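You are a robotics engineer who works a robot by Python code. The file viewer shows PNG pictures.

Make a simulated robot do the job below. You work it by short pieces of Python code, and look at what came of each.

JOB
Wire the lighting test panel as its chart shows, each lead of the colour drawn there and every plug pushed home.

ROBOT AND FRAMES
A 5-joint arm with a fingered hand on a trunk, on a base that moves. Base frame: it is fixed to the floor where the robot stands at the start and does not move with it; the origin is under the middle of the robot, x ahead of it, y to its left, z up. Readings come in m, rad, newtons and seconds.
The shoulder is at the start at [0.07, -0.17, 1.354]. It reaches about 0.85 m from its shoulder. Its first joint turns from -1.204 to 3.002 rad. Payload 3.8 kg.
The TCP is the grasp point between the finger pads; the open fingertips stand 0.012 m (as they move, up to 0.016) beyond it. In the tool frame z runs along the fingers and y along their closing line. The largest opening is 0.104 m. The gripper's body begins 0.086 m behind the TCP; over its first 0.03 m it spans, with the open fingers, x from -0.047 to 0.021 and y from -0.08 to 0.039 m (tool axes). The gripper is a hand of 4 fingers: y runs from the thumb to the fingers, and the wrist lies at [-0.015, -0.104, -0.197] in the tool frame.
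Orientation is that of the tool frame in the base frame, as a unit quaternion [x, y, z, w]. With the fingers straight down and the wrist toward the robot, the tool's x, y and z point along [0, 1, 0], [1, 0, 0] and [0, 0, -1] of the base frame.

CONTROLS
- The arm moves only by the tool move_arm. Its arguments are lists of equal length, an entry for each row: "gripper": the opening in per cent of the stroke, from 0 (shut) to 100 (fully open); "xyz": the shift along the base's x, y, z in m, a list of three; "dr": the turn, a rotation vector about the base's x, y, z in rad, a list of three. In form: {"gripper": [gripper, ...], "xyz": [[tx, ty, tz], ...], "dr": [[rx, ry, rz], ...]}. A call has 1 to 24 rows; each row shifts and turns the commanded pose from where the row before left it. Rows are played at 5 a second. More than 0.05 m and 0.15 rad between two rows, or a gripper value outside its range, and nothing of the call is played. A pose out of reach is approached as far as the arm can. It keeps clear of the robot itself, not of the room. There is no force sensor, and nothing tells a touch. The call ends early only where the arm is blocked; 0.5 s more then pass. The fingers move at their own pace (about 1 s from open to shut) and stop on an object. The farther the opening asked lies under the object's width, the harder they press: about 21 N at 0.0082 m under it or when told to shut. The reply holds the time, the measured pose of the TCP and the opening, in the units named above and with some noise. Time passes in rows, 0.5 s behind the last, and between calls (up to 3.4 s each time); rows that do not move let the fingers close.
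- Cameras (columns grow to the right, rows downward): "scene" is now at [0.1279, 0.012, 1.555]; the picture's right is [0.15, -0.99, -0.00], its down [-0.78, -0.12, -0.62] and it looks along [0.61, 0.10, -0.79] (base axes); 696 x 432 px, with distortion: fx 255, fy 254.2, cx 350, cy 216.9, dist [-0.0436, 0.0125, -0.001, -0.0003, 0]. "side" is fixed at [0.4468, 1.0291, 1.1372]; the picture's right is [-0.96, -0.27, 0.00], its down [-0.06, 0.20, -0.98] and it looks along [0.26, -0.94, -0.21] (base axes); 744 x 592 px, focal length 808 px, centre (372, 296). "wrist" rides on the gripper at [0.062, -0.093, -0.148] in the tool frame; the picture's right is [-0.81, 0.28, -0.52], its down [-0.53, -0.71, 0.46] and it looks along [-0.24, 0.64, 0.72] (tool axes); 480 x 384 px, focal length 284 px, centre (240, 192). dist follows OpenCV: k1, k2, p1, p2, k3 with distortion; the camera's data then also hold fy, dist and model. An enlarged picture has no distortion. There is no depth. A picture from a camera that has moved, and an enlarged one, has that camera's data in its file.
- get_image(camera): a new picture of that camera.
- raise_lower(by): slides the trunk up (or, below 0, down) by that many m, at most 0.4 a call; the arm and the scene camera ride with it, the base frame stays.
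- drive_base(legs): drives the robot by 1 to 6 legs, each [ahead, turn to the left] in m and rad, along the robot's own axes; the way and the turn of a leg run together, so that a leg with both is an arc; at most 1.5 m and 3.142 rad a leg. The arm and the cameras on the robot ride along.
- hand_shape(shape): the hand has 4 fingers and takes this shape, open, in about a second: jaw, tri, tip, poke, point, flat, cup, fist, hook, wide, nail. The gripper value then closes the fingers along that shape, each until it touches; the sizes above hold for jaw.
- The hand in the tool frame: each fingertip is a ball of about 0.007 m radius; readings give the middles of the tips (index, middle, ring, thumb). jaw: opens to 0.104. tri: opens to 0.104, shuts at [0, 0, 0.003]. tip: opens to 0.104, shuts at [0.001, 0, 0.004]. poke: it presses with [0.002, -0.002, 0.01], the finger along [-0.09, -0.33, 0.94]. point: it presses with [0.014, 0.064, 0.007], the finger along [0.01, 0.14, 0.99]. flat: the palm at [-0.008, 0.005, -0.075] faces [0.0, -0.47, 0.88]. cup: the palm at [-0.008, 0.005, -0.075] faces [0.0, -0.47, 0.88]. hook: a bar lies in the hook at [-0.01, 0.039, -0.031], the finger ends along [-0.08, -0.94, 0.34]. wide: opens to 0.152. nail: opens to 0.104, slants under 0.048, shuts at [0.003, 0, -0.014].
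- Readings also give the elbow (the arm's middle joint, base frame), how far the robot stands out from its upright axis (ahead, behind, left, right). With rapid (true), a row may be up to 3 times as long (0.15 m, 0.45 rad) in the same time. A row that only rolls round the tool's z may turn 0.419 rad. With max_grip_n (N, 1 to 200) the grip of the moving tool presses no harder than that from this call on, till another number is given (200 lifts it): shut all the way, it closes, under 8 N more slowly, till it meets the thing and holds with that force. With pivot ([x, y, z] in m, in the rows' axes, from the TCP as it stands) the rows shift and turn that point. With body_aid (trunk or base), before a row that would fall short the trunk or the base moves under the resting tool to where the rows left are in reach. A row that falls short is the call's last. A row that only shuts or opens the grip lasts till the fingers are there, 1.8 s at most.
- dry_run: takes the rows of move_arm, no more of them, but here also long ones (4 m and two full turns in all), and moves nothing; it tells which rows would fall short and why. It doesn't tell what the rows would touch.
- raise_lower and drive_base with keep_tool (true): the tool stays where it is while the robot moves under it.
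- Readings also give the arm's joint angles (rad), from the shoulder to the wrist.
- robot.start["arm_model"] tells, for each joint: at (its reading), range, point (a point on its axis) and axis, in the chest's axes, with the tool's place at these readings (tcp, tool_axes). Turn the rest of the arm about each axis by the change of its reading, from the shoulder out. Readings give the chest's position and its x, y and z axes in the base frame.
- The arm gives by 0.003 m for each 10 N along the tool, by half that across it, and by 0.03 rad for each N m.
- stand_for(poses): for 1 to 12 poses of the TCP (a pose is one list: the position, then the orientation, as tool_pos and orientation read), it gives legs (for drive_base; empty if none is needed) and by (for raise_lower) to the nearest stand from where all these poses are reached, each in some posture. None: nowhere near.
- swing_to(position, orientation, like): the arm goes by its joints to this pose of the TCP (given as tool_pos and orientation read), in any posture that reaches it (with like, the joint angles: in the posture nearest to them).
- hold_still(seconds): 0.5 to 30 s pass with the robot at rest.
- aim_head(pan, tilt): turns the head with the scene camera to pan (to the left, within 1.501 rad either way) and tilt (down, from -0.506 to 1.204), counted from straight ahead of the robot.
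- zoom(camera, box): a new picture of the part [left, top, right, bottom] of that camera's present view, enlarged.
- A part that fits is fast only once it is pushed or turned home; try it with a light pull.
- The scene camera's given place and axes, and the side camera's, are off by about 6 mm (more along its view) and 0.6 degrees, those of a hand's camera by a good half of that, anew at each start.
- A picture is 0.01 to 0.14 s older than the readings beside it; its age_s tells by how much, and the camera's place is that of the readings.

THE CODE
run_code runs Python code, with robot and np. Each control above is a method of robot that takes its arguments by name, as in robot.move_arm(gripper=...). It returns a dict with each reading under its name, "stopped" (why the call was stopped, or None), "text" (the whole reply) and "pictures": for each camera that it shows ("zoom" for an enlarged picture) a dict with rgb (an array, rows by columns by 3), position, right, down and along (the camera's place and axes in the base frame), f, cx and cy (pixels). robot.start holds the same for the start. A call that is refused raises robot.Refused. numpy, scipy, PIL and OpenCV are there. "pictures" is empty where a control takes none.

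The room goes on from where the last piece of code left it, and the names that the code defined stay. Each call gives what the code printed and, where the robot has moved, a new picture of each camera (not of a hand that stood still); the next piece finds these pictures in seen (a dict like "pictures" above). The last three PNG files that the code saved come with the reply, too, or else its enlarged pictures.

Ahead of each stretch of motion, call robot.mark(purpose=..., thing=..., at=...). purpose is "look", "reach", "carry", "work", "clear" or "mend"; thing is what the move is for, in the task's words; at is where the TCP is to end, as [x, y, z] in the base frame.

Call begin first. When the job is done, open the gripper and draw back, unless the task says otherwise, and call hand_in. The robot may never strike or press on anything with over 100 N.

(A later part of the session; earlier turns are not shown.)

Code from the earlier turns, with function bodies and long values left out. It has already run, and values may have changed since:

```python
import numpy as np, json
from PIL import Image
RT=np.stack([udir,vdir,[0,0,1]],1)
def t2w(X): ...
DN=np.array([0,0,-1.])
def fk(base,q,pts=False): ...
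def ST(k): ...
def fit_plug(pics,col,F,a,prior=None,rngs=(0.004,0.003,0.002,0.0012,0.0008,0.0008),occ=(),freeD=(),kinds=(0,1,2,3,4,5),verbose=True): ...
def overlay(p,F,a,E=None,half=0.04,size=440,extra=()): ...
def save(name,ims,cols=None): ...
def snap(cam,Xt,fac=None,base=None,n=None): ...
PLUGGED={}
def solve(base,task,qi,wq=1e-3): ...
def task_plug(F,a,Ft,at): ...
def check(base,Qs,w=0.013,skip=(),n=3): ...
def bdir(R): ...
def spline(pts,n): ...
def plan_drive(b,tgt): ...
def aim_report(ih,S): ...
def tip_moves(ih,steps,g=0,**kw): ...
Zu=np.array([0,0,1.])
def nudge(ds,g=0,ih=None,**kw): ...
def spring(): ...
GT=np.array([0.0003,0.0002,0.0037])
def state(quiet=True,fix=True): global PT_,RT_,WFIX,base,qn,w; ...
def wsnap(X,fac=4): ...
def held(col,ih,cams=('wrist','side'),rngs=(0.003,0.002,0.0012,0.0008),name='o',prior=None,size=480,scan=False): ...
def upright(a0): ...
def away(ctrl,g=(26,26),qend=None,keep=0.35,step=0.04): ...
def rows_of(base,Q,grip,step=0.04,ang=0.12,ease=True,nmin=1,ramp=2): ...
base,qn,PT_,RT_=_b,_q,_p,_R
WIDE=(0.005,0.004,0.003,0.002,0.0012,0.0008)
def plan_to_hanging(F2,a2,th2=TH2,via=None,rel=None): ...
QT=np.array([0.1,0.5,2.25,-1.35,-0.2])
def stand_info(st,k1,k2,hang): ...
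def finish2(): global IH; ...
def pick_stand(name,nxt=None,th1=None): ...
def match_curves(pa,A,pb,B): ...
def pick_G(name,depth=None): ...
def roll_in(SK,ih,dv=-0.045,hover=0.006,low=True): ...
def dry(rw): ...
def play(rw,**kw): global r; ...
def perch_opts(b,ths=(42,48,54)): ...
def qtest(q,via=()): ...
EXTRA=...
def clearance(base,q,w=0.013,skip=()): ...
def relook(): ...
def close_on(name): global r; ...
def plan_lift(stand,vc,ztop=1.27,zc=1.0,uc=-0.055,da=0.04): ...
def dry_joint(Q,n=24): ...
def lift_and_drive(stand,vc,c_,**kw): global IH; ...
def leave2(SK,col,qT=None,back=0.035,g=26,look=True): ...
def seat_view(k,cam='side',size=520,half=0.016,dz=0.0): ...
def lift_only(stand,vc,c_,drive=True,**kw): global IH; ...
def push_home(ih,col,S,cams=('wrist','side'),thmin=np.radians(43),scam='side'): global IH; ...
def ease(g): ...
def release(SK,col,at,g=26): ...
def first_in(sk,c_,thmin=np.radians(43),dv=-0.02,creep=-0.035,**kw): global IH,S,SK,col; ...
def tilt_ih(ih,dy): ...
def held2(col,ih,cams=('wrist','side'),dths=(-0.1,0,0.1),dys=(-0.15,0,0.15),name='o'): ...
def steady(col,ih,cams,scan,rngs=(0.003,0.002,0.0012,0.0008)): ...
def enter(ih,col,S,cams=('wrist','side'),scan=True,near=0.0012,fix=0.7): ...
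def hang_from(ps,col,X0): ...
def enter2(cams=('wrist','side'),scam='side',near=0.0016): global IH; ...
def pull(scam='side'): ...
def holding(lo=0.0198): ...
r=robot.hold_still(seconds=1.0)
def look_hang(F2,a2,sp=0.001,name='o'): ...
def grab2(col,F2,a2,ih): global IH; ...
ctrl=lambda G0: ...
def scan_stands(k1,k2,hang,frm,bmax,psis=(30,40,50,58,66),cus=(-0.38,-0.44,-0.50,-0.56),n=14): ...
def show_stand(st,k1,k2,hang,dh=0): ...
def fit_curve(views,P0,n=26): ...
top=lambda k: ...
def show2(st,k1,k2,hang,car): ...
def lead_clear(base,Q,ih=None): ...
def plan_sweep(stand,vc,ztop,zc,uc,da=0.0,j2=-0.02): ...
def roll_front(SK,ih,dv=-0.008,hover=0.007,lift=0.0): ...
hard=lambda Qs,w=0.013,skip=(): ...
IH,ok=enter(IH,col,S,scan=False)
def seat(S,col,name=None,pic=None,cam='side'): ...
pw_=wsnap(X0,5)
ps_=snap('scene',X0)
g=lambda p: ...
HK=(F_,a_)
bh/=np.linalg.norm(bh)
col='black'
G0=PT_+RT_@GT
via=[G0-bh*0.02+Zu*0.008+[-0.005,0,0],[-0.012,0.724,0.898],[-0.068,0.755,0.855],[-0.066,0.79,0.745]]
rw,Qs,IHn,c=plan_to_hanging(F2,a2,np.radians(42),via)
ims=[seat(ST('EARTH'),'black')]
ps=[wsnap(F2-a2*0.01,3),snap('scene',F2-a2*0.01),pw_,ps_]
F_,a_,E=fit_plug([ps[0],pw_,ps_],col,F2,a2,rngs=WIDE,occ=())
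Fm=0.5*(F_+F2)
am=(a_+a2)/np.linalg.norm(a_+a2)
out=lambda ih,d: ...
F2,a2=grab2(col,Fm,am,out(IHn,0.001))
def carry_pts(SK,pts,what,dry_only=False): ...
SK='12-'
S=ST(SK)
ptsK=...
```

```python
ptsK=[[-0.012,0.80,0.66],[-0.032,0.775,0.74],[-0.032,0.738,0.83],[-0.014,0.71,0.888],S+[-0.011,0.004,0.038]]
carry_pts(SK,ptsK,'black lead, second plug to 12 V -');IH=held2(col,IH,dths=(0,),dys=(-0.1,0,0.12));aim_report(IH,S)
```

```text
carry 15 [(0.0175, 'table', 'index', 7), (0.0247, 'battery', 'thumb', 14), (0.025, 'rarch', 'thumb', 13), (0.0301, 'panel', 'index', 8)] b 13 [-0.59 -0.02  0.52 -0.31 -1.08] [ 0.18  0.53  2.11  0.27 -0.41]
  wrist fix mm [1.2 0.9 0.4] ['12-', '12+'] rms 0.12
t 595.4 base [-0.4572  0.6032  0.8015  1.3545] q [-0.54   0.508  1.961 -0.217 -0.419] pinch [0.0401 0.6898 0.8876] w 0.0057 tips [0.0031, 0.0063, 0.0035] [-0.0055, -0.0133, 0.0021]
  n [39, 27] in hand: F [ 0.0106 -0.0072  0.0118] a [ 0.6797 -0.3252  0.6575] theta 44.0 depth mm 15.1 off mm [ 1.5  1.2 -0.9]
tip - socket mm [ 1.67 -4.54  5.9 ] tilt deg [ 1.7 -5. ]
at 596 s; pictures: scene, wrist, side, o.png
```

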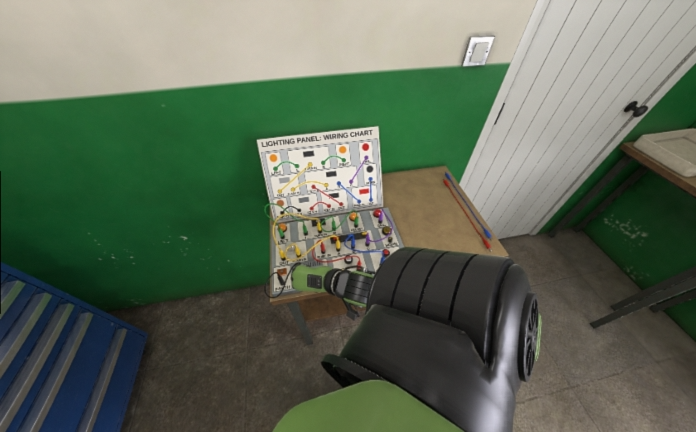

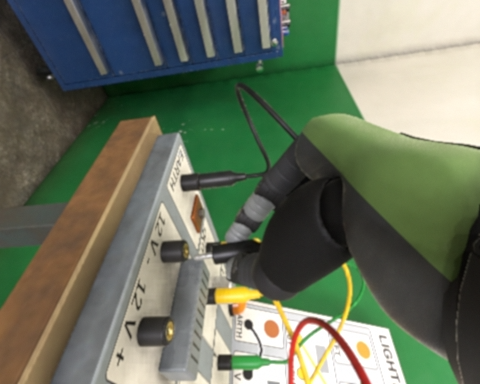

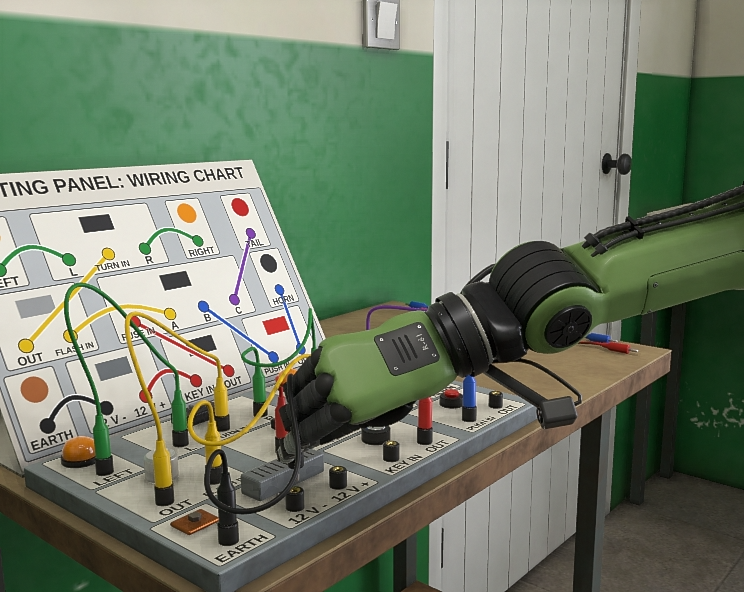

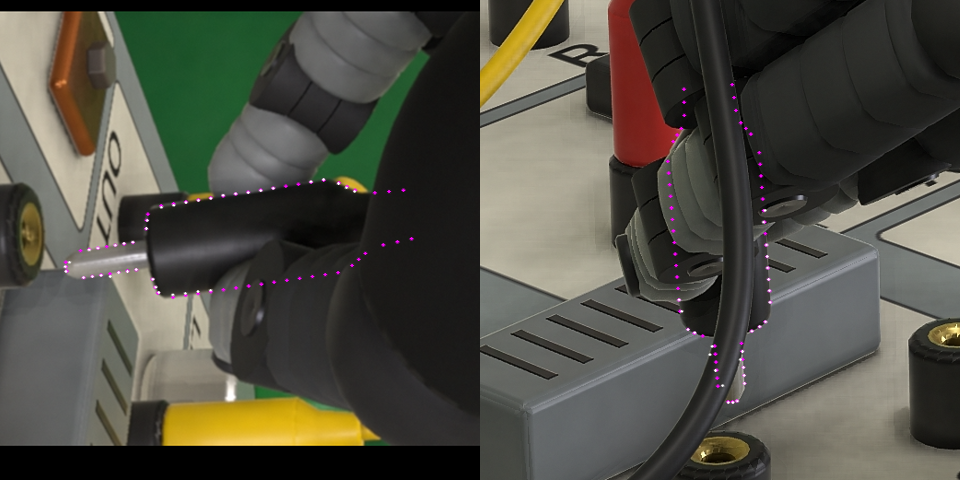

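```python
T=PT_+RT_@(IH[0]+IH[1]*0.013);a0=RT_@IH[1];a1=a0+(DN-a0)*0.5
IH=tip_moves(IH,[(S+Zu*0.004,a1,0),(S+Zu*0.0025,a1,0)]);holding();aim_report(IH,S)
i3=held(col,IH,size=600);aim_report(i3,S)
```

```text
clear [(0.0229, 'battery', 'thumb', 1), (0.0286, 'EARTH', 'index', 1)]
  t 596.7 off plan mm [ 0.19  0.19 -0.63] mrad [ 0.5 -2.2 -2.2] tips [0.0031, 0.0063, 0.0035] [-0.0055, -0.0133, 0.0021]
tip - socket mm [0.24 0.21 1.87] tilt deg [ 1.  -2.5]
  n [37, 24] in hand: F [ 0.0104 -0.0074  0.0119] a [ 0.6787 -0.3304  0.6559] theta 44.0 depth mm 15.2 off mm [ 1.3  1.1 -0.8]
tip - socket mm [ 0.39 -0.07  1.86] tilt deg [ 0.9 -2.8]
at 597 s; pictures: scene, wrist, side, o.png
```

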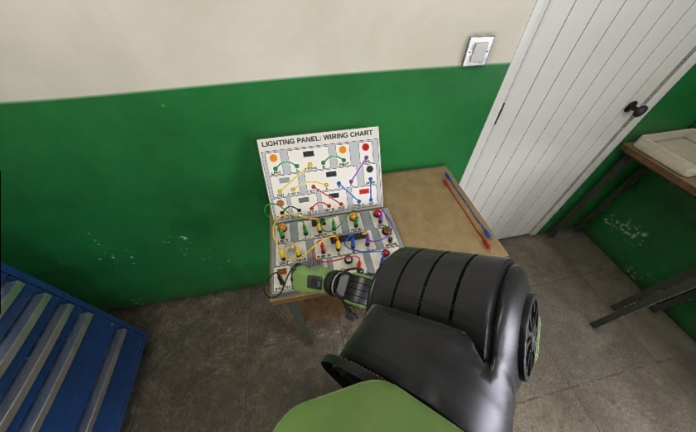

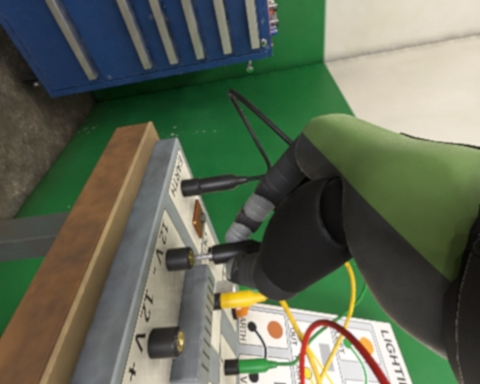

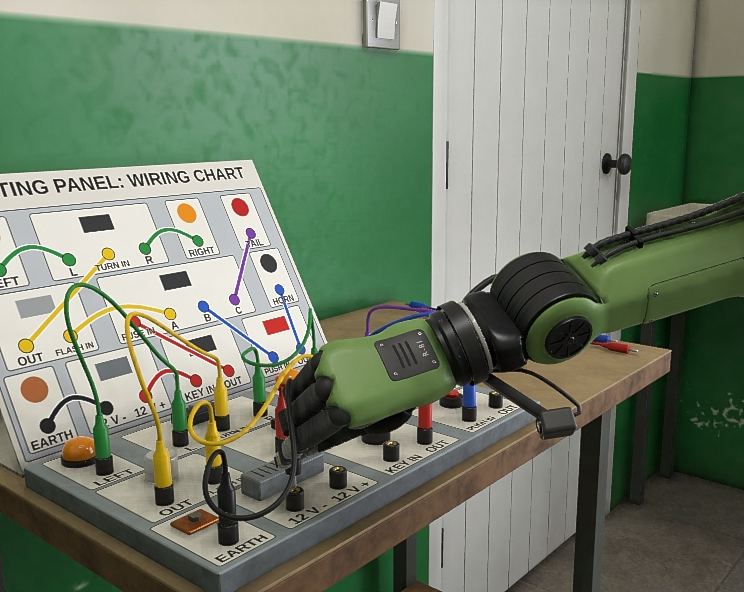

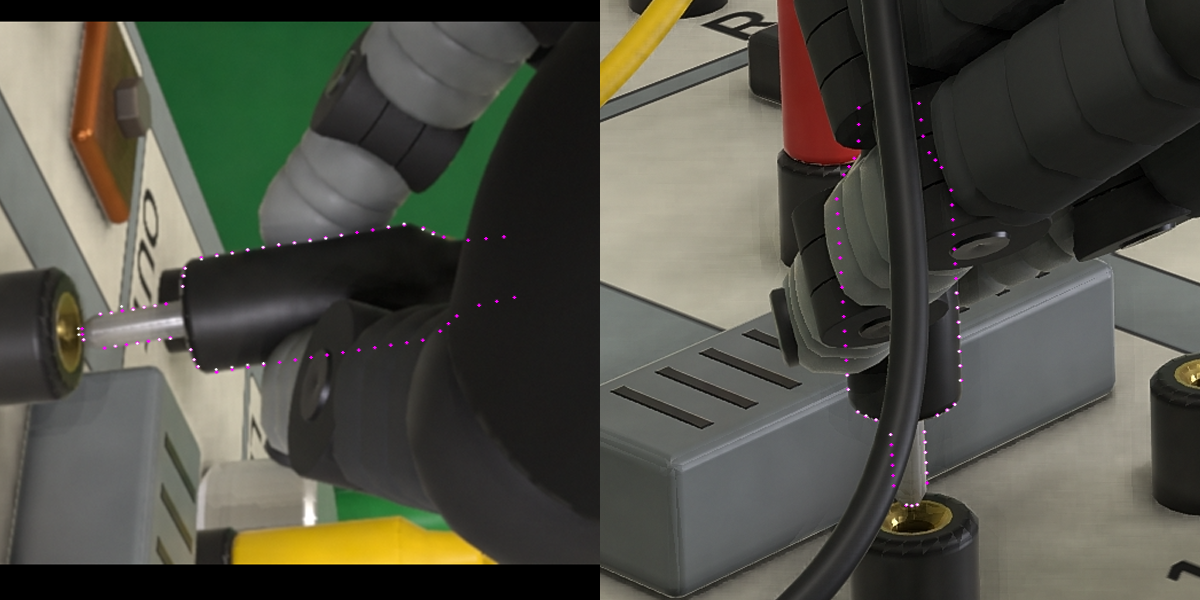

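```python
IH=i3;a1=RT_@IH[1]
ih=tip_moves(IH,[(S+Zu*0.001,a1,0),(S-Zu*0.0015,a1,0),(S-Zu*0.0045,a1,0)]);IH=held(col,ih,rngs=(0.0015,0.001,0.0008));T=aim_report(IH,S)
if np.linalg.norm((T-S)[:2])<0.0016 and T[2]-S[2]<-0.0019: ok=push_home(IH,col,S,thmin=np.radians(40));print('home',ok)
save('o2',[seat_view('12-','wrist',size=520,half=0.018),seat_view('12-','side',size=520,half=0.018),seat_view('EARTH','wrist',size=520,half=0.018)])
```

```text
clear [(0.0184, 'battery', 'thumb', 2), (0.0236, '12+', 'thumb', 2)]
  t 597.7 off plan mm [ 0.19 -0.08  1.48] mrad [ 0.8 -2.8  2.9] tips [0.0031, 0.0063, 0.0035] [-0.0055, -0.0133, 0.0021]
  n [37, 25] in hand: F [ 0.0104 -0.0071  0.0118] a [ 0.696  -0.3316  0.6369] theta 42.5 depth mm 15.0 off mm [ 1.2  1.4 -0.6]
tip - socket mm [-0.16  0.18 -2.85] tilt deg [-0.4 -2.8]
  clear [(0.013, '12+', 'thumb', 3), (0.0142, 'battery', 'thumb', 3)]
  t 598.8 off plan mm [-2.03  2.59  4.24] mrad [ 2.7 -1.6  1.2] tips [0.0021, 0.0079, 0.005] [-0.008, -0.0114, 0.0005]
  n [31, 17] in hand: F [ 0.0073 -0.0059  0.0122] a [ 0.6445 -0.4138  0.6429] theta 44.9 depth mm 14.4 off mm [1.  1.9 0.2]
tip - socket mm [ 0.07  0.51 -8.28] tilt deg [ 2.4 -4.9]
  clear [(0.011, 'panel', 'thumb', 3), (0.0113, '12+', 'thumb', 3)]
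  t 600.0 off plan mm [-0.97  1.21  2.36] mrad [ 6.  -4.2  3.1] tips [0.0011, 0.0089, 0.0054] [-0.0082, -0.0097, 0.0007]
  spring mm [ 2.6 -4.7 -7.1]
  seat gap mm -1.35 tilt [-1.7 -0.7] n 11 rim 0
  clear [(0.0168, 'panel', 'thumb', 0), (0.0179, '12+', 'thumb', 0)]
  t 600.9 off plan mm [ 2.75 -3.8  -8.98] mrad [-13.   12.9 -10.7] tips [0.0019, 0.0084, 0.005] [-0.0068, -0.0112, 0.0022]
  spring mm [-0.2 -1.   1.9]
  seat gap mm -1.77 tilt [-0.9 -0.7] n 15 rim 0
home True
at 601 s; pictures: scene, wrist, side, o.png, o1.png, o2.png
```

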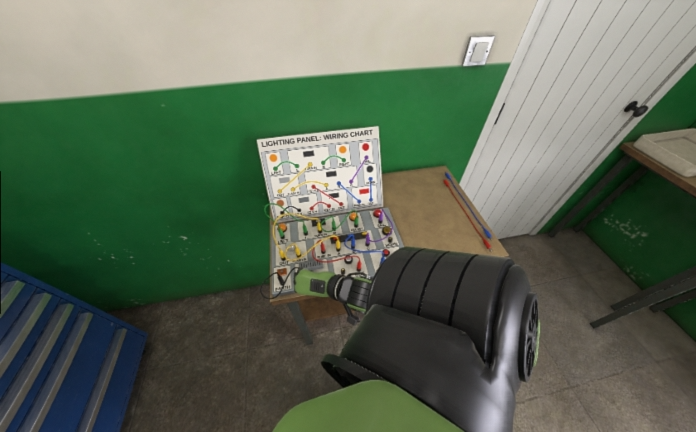

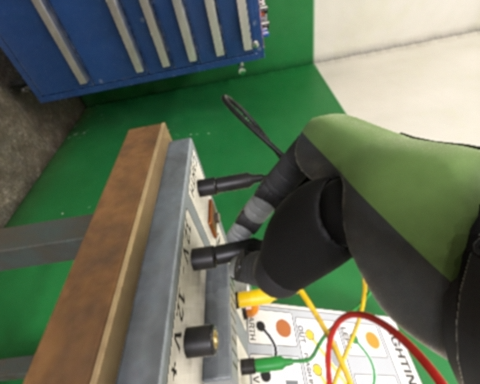

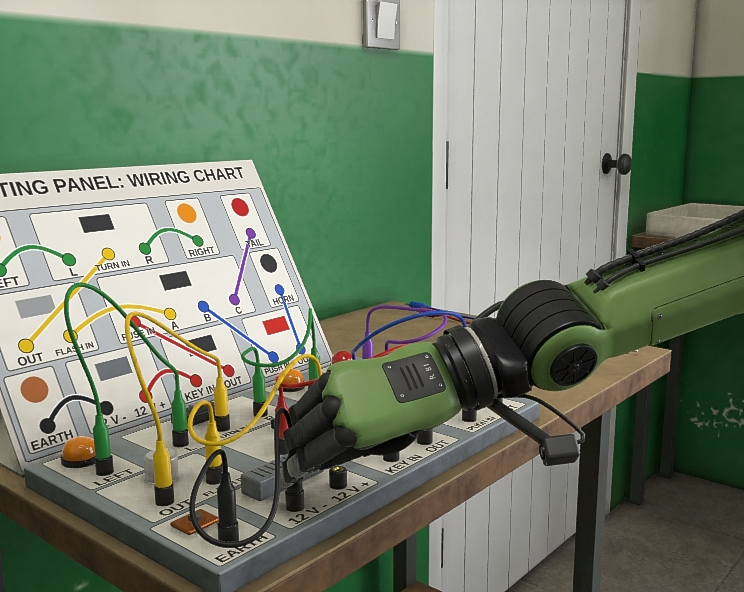

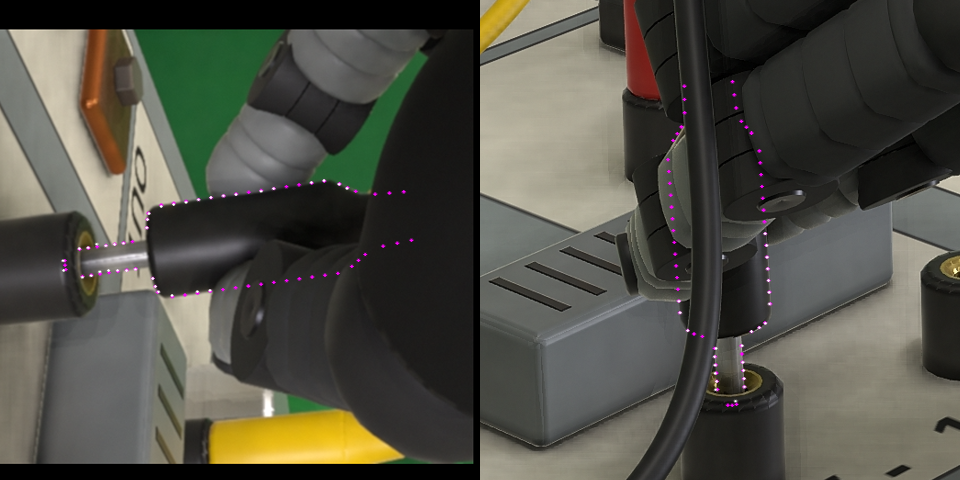

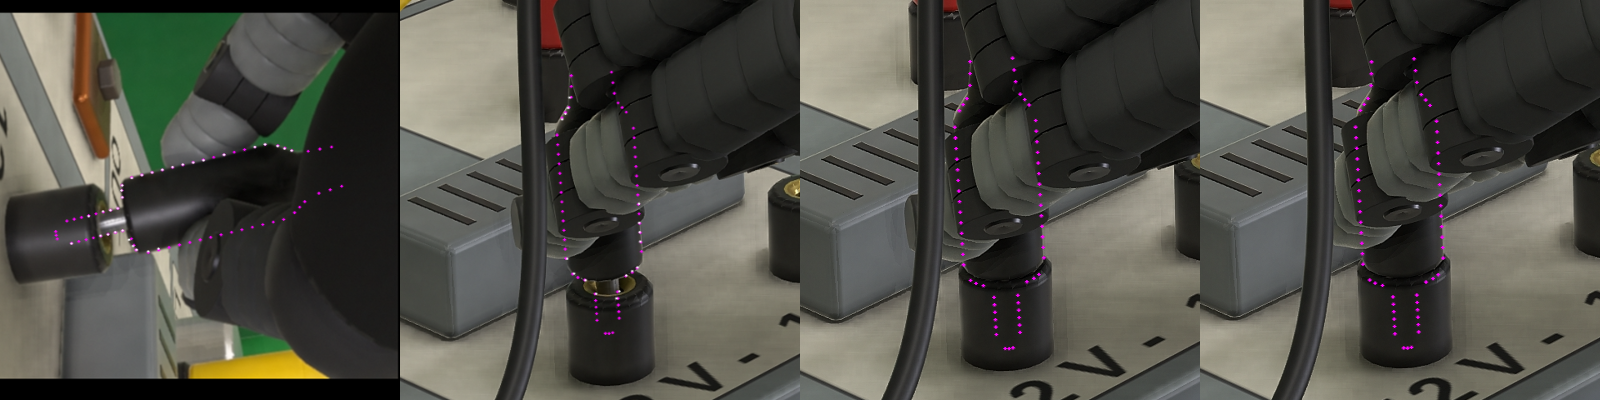

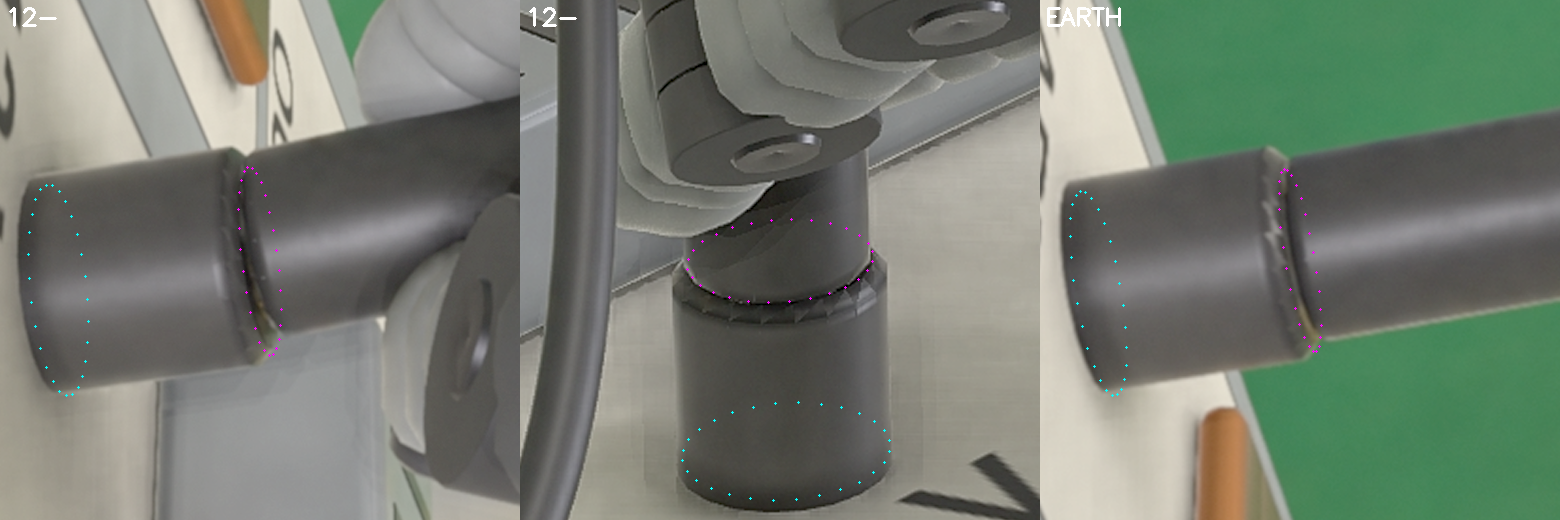

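```python
import inspect
state()
print(r['width'],r['fingertips'],PT_,spring())
ims=[seat_view('12-','wrist'),seat_view('12-','side'),seat_view('EARTH','side')]
save('o',ims,3)
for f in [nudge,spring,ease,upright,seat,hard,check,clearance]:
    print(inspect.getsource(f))
```

```text
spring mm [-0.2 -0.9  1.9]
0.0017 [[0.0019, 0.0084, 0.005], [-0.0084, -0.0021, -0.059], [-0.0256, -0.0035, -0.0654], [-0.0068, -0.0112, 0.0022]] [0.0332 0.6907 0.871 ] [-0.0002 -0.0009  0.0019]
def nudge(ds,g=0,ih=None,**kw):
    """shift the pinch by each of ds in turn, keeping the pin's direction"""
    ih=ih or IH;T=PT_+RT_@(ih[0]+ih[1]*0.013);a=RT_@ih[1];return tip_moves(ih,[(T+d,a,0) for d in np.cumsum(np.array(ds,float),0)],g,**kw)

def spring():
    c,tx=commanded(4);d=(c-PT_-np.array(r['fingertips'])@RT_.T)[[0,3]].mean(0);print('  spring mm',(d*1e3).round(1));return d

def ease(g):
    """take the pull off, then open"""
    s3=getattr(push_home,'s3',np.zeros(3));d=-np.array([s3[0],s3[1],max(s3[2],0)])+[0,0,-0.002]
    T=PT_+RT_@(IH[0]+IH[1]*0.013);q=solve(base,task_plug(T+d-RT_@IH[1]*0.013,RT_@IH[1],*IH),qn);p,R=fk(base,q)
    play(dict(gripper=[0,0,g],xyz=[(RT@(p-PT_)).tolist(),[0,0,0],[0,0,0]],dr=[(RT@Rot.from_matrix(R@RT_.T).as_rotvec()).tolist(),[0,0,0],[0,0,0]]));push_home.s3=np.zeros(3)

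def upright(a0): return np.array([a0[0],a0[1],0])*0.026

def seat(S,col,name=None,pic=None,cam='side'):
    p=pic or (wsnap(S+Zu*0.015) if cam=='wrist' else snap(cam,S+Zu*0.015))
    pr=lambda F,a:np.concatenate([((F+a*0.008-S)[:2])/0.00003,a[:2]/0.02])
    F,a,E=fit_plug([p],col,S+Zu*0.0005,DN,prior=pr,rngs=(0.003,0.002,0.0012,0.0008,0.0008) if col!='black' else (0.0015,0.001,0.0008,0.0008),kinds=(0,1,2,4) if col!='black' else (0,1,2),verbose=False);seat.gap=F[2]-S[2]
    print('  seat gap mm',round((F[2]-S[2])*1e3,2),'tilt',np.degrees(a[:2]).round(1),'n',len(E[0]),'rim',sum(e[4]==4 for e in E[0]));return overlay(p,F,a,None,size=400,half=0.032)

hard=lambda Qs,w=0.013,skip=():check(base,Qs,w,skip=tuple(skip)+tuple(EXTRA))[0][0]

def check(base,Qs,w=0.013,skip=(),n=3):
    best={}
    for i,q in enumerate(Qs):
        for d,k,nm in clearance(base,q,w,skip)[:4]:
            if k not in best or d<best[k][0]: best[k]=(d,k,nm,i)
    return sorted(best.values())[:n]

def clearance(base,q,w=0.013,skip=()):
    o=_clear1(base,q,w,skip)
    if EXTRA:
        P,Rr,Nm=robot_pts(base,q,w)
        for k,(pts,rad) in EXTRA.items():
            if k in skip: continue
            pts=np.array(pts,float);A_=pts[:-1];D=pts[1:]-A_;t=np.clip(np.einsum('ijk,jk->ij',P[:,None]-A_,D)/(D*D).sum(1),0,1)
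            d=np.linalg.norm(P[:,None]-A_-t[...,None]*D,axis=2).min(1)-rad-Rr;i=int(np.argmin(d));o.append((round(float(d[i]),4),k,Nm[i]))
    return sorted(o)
at 601 s; pictures: scene, wrist, side, o.png
```

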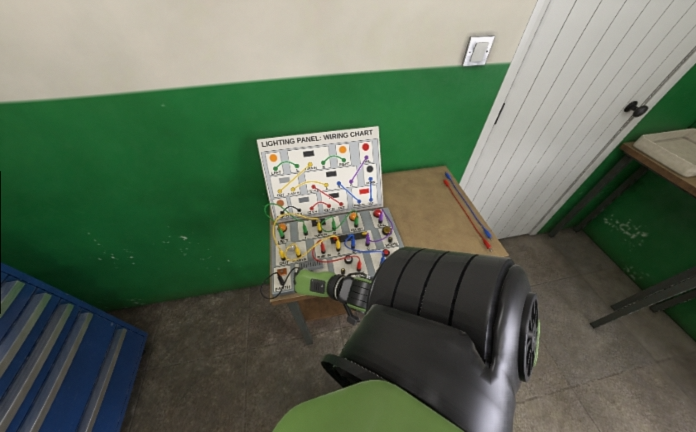

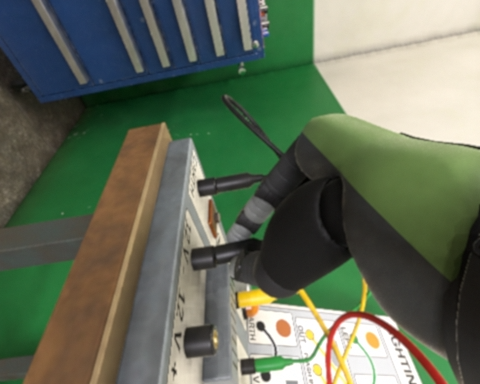

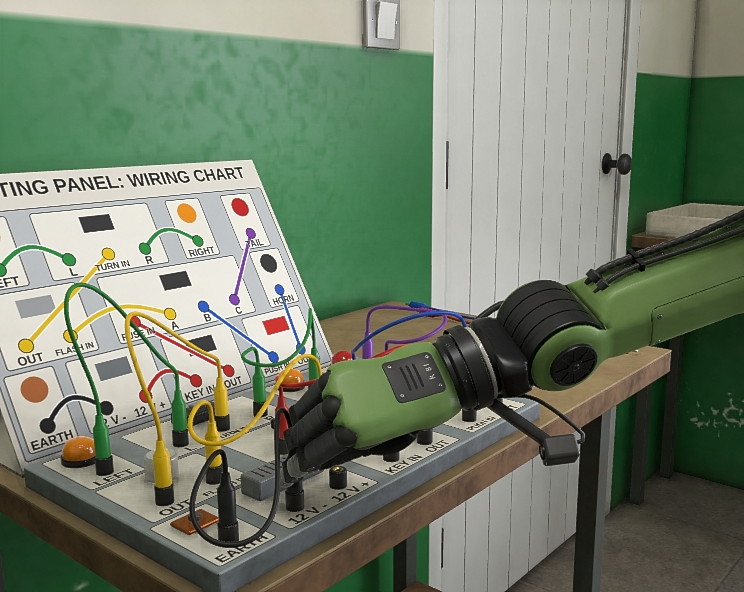

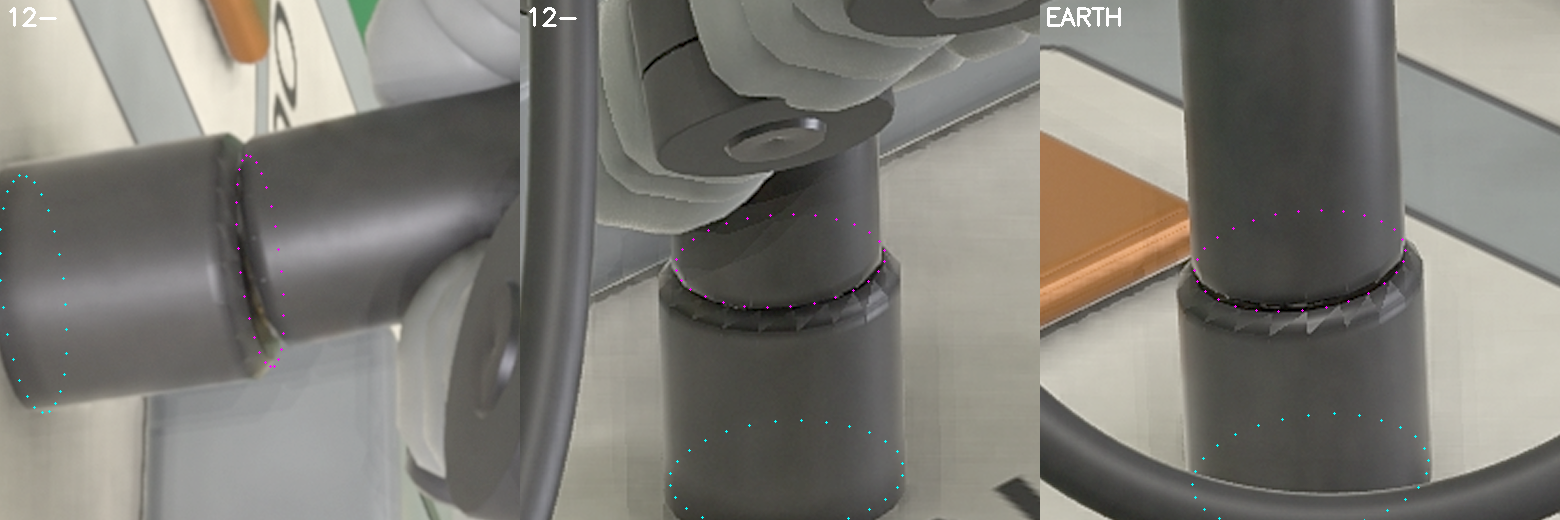

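```python
robot.mark(purpose='work',thing='black plug in 12 V -',at=t2w(PT_+[0,-0.0015,-0.006]).round(3).tolist())
IH=nudge([[0,-0.0006,-0.002],[0,-0.0007,-0.002],[0,-0.0003,-0.002]])
spring()
ims=[seat_view('12-','wrist'),seat_view('12-','side')]
save('o',ims,2)
print([ (k,round(d,4),n) for d,k,n in clearance(base,qn,0.024,skip=('12-',))[:5]])
```

```text
clear [(0.0098, 'panel', 'thumb', 2), (0.0116, '12+', 'thumb', 2)]
  t 601.7 off plan mm [-0.76  1.68  5.14] mrad [ 6.  -8.7  9.1] tips [0.0019, 0.0084, 0.005] [-0.0086, -0.011, 0.0013]
  spring mm [ 0.5 -2.5 -3.8]
[('12+', 0.0127, 'thumb'), ('panel', 0.013, 'thumb'), ('battery', 0.0169, 'thumb'), ('EARTH', 0.0283, 'index'), ('table', 0.0332, 'thumb')]
at 602 s; pictures: scene, wrist, side, o.png
```

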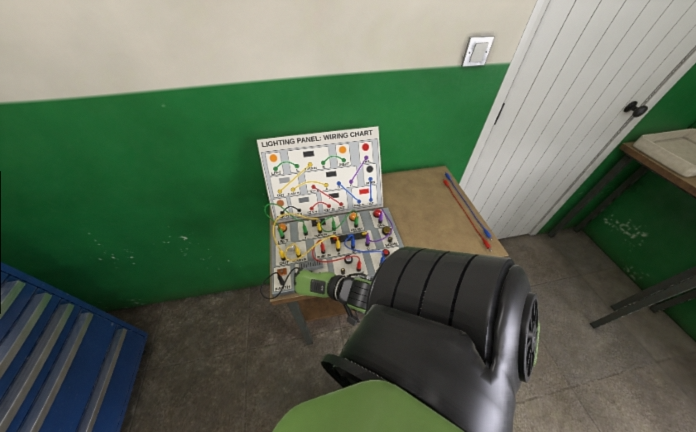

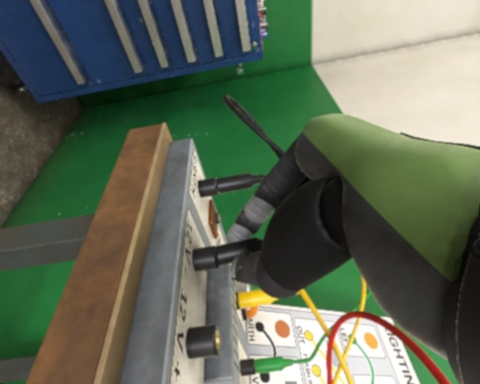

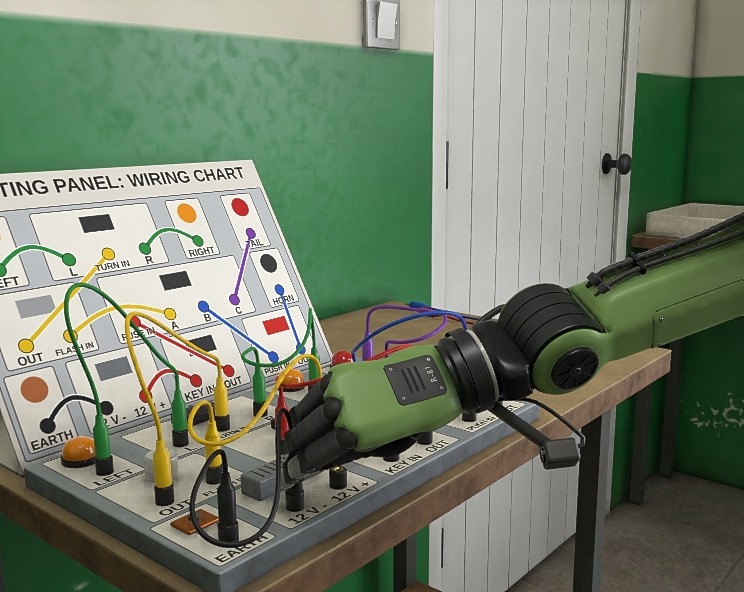

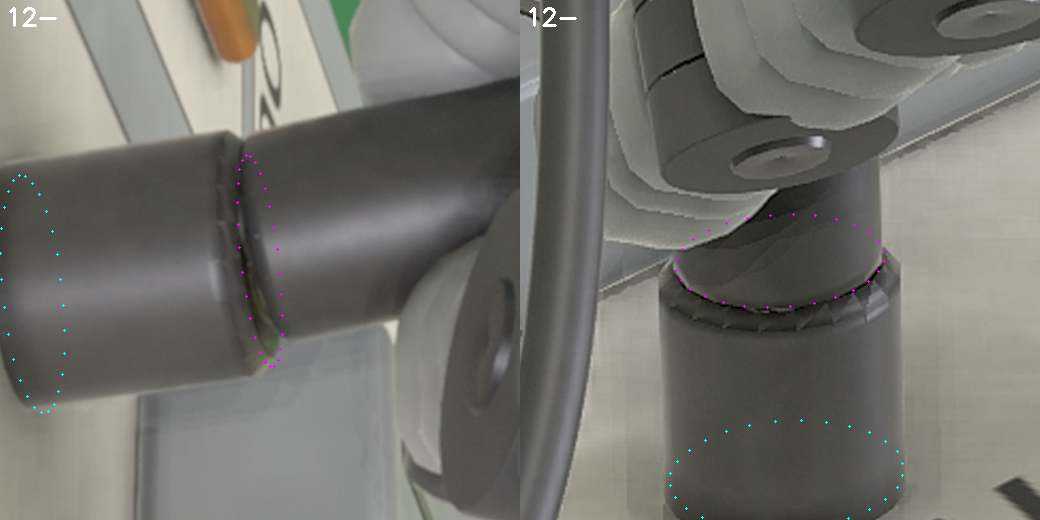

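```python
G0=PT_+RT_@GT
robot.mark(purpose='clear',thing='black plug in 12 V -',at=t2w(G0+[-0.06,-0.04,0.06]).round(3).tolist())
play(dict(gripper=[0,24],xyz=[(RT@np.array([0,0.0015,0.002])).tolist(),[0,0,0]],dr=[[0,0,0],[0,0,0]]));state();PLUGGED['12-']='black';push_home.s3=np.zeros(3)
ims=[seat_view('12-','wrist'),seat_view('12-','side')]
save('o',ims,2)
print(r['width'],r['fingertips'],QT.round(2),EXTRA.keys())
```

```text
0.0252 [[0.0002, 0.0213, 0.0033], [-0.0078, -0.0039, -0.0482], [-0.0252, -0.0064, -0.0555], [0.0008, -0.0209, 0.0032]] [ 0.1   0.5   2.25 -1.35 -0.2 ] dict_keys(['rarch', 'barch', 'ploop', 'yloop'])
at 603 s; pictures: scene, wrist, side, o.png
```

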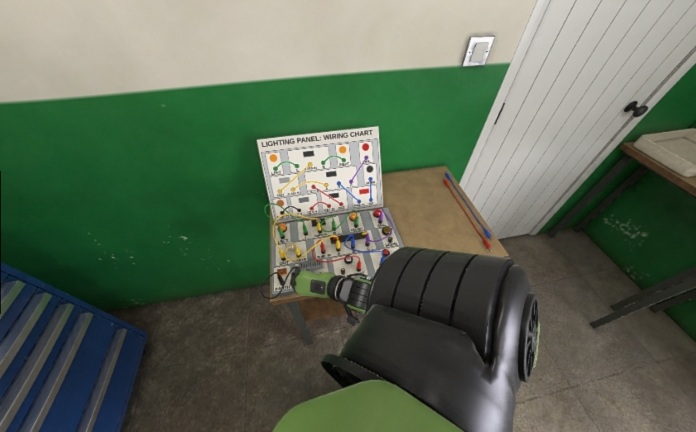

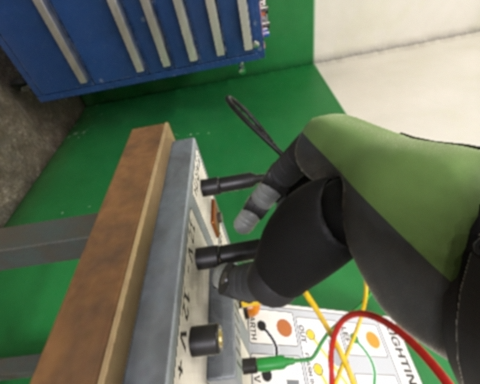

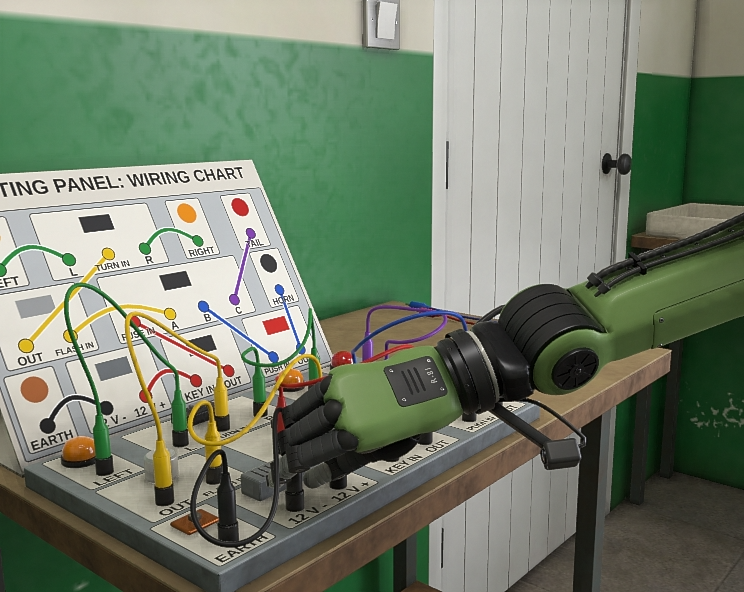

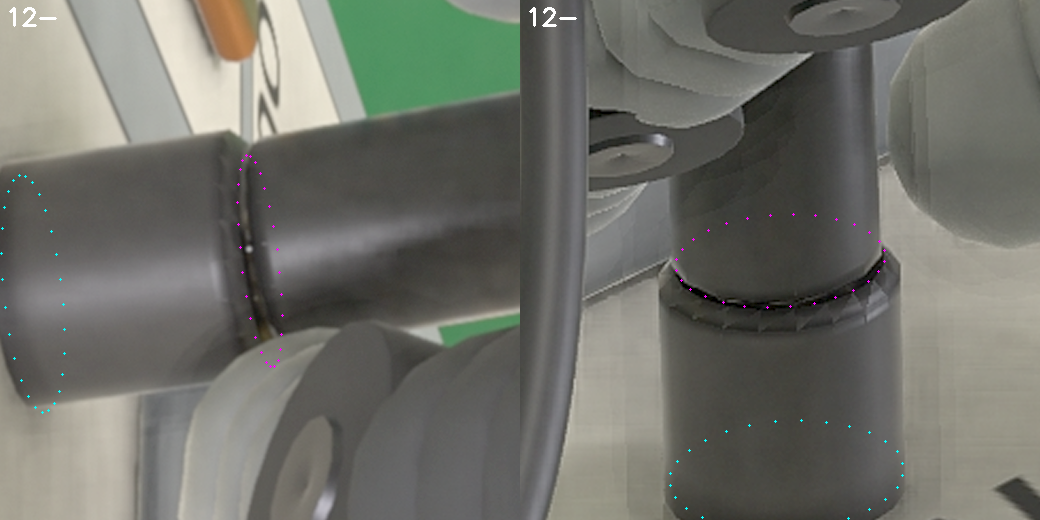

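```python
G0=PT_+RT_@GT;bh=np.array([RT_[0,2],RT_[1,2],0]);bh/=np.linalg.norm(bh);pT=fk(base,QT);pT=pT[0]+pT[1]@GT
print(G0,bh,pT,qn.round(2))
rw,Qs=away([G0-bh*0.028+Zu*0.012,[-0.025,G0[1]-0.04,0.93],[-0.05,G0[1]-0.09,1.0],pT],g=(24,20),qend=QT,keep=0.3,step=0.045)
print(dry(rw),hard(Qs[2:],0.025,skip=()),Qs.min(0).round(2),Qs.max(0).round(2))
for q in Qs[:6]: print(clearance(base,q,0.025)[:3])
```

```text
[0.0345 0.6912 0.8661] [0.956  0.2935 0.    ] [0.1408 0.7431 1.0828] [-0.53  0.45  1.84 -0.04 -0.41]
44 [(0.0024, '12-', 'thumb', 0), (0.0111, '12+', 'thumb', 0), (0.0112, 'panel', 'thumb', 0)]
would fall short: row 19, 20, 23 (row 19: joint 3 at its end (1 is at the shoulder); short by 0.014 m and 0.105 rad; another posture of the arm reaches the last pose; with body_aid the robot looks for a place from which the rows are in reach)
fingertips at the last pose, as now bent (base frame): [[0.677, 0.463, 1.033], [0.627, 0.453, 1.06], [0.617, 0.467, 1.067], [0.68, 0.454, 1.073]] 0.0271 [-1.01  0.45  1.84 -1.35 -1.92] [ 0.1   1.28  2.57 -0.04 -0.2 ]
[(0.0015, '12-', 'thumb'), (0.0115, 'panel', 'thumb'), (0.0116, '12+', 'thumb')]
[(0.0103, '12-', 'index'), (0.016, 'panel', 'thumb'), (0.0204, '12+', 'thumb')]
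[(0.0271, '12-', 'index'), (0.0384, 'panel', 'thumb'), (0.0392, '12+', 'thumb')]
[(0.0395, '12-', 'index'), (0.0477, 'rarch', 'thumb'), (0.0541, '12+', 'thumb')]
[(0.0429, 'rarch', 'thumb'), (0.0485, '12-', 'index'), (0.0642, '12+', 'thumb')]
[(0.0401, 'rarch', 'thumb'), (0.0558, '12-', 'index'), (0.0725, '12+', 'thumb')]
at 603 s; pictures: scene, wrist, side
```

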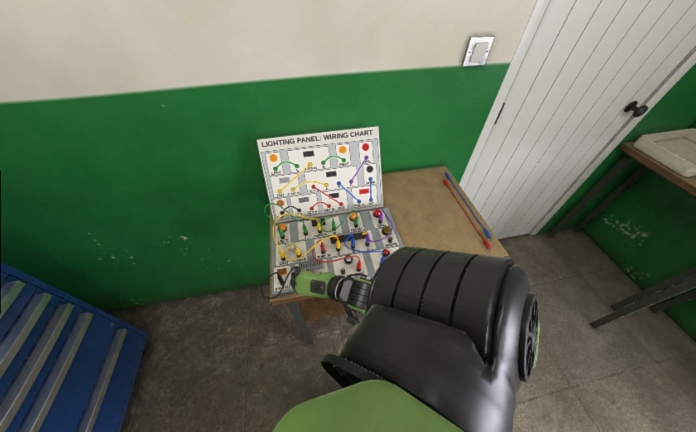

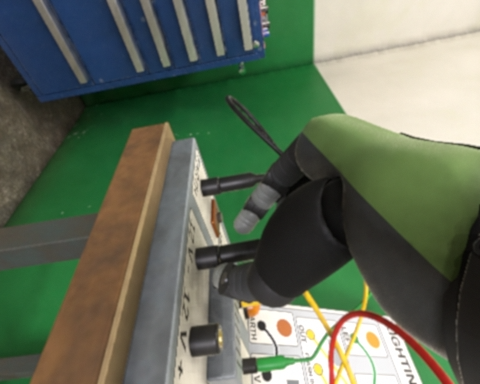

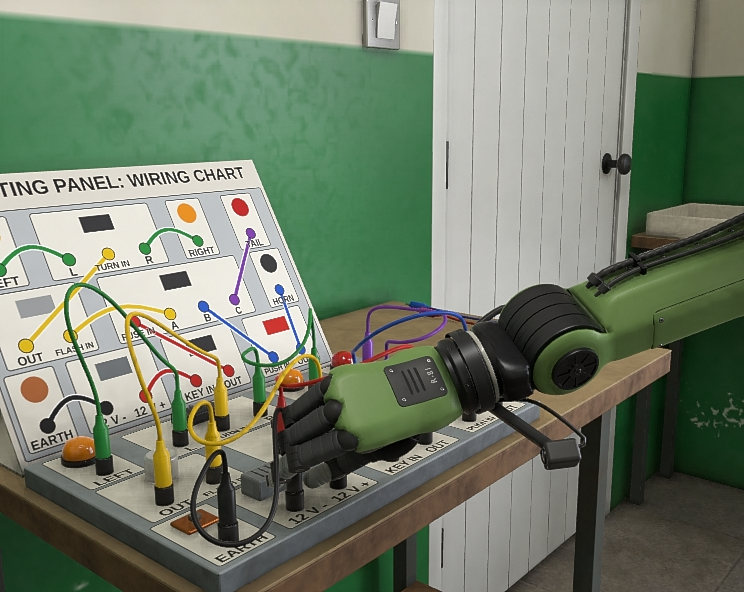

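```python
for ctrl in ([G0-bh*0.028+Zu*0.012,[-0.018,G0[1]-0.018,0.935],[0.0,G0[1]-0.005,1.01],pT],[G0-bh*0.028+Zu*0.012,[-0.018,G0[1]-0.018,0.935],[0.01,G0[1]+0.01,1.02],pT]):
    rw,Qs=away(ctrl,g=(24,20),qend=QT,keep=0.3,step=0.045)
    print(dry(rw),hard(Qs[2:],0.025,skip=()),Qs.min(0).round(2),Qs.max(0).round(2))
print(np.array([fk(base,q)[0] for q in Qs]).round(3))
st,qg=pick_stand('red2',np.array([-0.48,0.57,np.radians(35),1.354]));print(st,qg,plan_drive(base,st))
```

```text
31 [(0.0024, '12-', 'thumb', 0), (0.0111, '12+', 'thumb', 0), (0.0112, 'panel', 'thumb', 0)]
None 0.0279 [-0.81  0.45  1.84 -1.35 -1.41] [ 0.1   1.05  2.38 -0.04 -0.2 ]
25 [(0.0024, '12-', 'thumb', 0), (0.0111, '12+', 'thumb', 0), (0.0112, 'panel', 'thumb', 0)]
None 0.028 [-0.78  0.45  1.84 -1.35 -1.06] [ 0.1   0.97  2.37 -0.04 -0.2 ]
[[ 0.032  0.69   0.869]
 [ 0.017  0.686  0.873]
 [-0.006  0.677  0.894]
 [-0.015  0.673  0.913]
 [-0.019  0.672  0.928]
 [-0.021  0.672  0.942]
 [-0.021  0.674  0.955]
 [-0.02   0.677  0.967]
 [-0.017  0.681  0.98 ]
 [-0.012  0.686  0.993]
 [-0.004  0.693  1.007]
 [ 0.015  0.704  1.027]
 [ 0.037  0.713  1.043]
 [ 0.049  0.718  1.05 ]
 [ 0.06   0.721  1.056]
 [ 0.07   0.724  1.06 ]
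 [ 0.079  0.727  1.064]
 [ 0.089  0.73   1.068]
 [ 0.098  0.732  1.072]
 [ 0.107  0.735  1.075]
 [ 0.115  0.737  1.078]
 [ 0.124  0.739  1.08 ]
 [ 0.131  0.741  1.083]
 [ 0.136  0.743  1.085]
 [ 0.139  0.743  1.086]]
[-0.4    -0.0416  1.2566  1.354 ] [-0.3036  0.928   0.8698  0.2069  0.0541] [[-0.09927444508399834, 0.9683280129091402], [-0.46328074372532557, 0.0], [-0.09927444508399834, -0.512924517870253]]
at 603 s; pictures: scene, wrist, side
```

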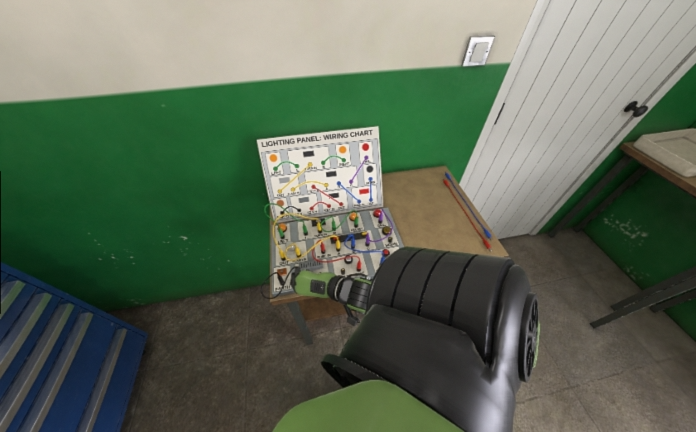

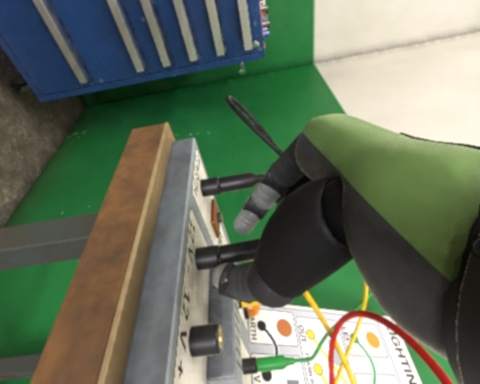

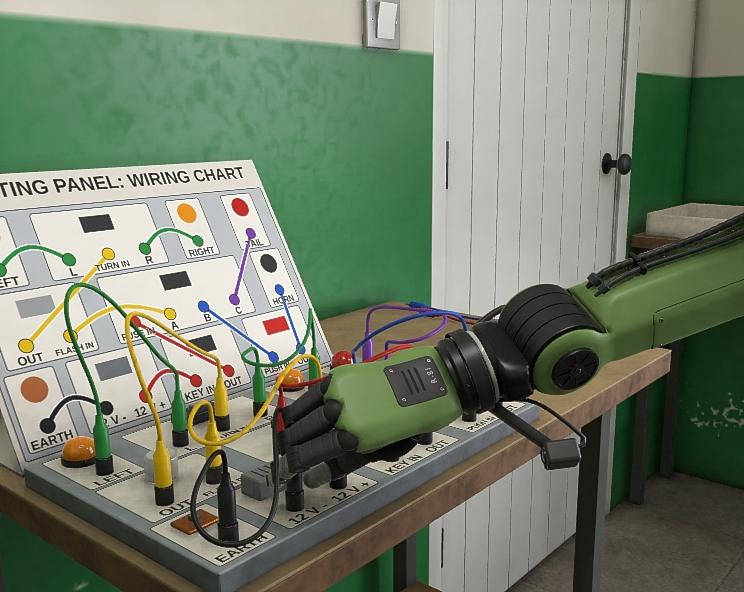

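```python
robot.mark(purpose='clear',thing='black plug in 12 V -',at=t2w(fk(base,QT)[0]).round(3).tolist())
play(rw);state()
print(qn.round(2),r['stopped'])
save('o',[seat_view('12-','side'),seat_view('EARTH','side'),seat_view('12+','side')],3)
p=robot.zoom(camera='side',box=[0,200,560,592])['pictures']['zoom'];Image.fromarray(p['rgb']).save('o1.png')
p=robot.zoom(camera='scene',box=[250,170,420,310])['pictures']['zoom'];Image.fromarray(p['rgb']).save('o2.png')
```

```text
[ 0.1   0.5   2.25 -1.35 -0.2 ] None
at 608 s; pictures: scene, wrist, side, o.png, o1.png, o2.png
```

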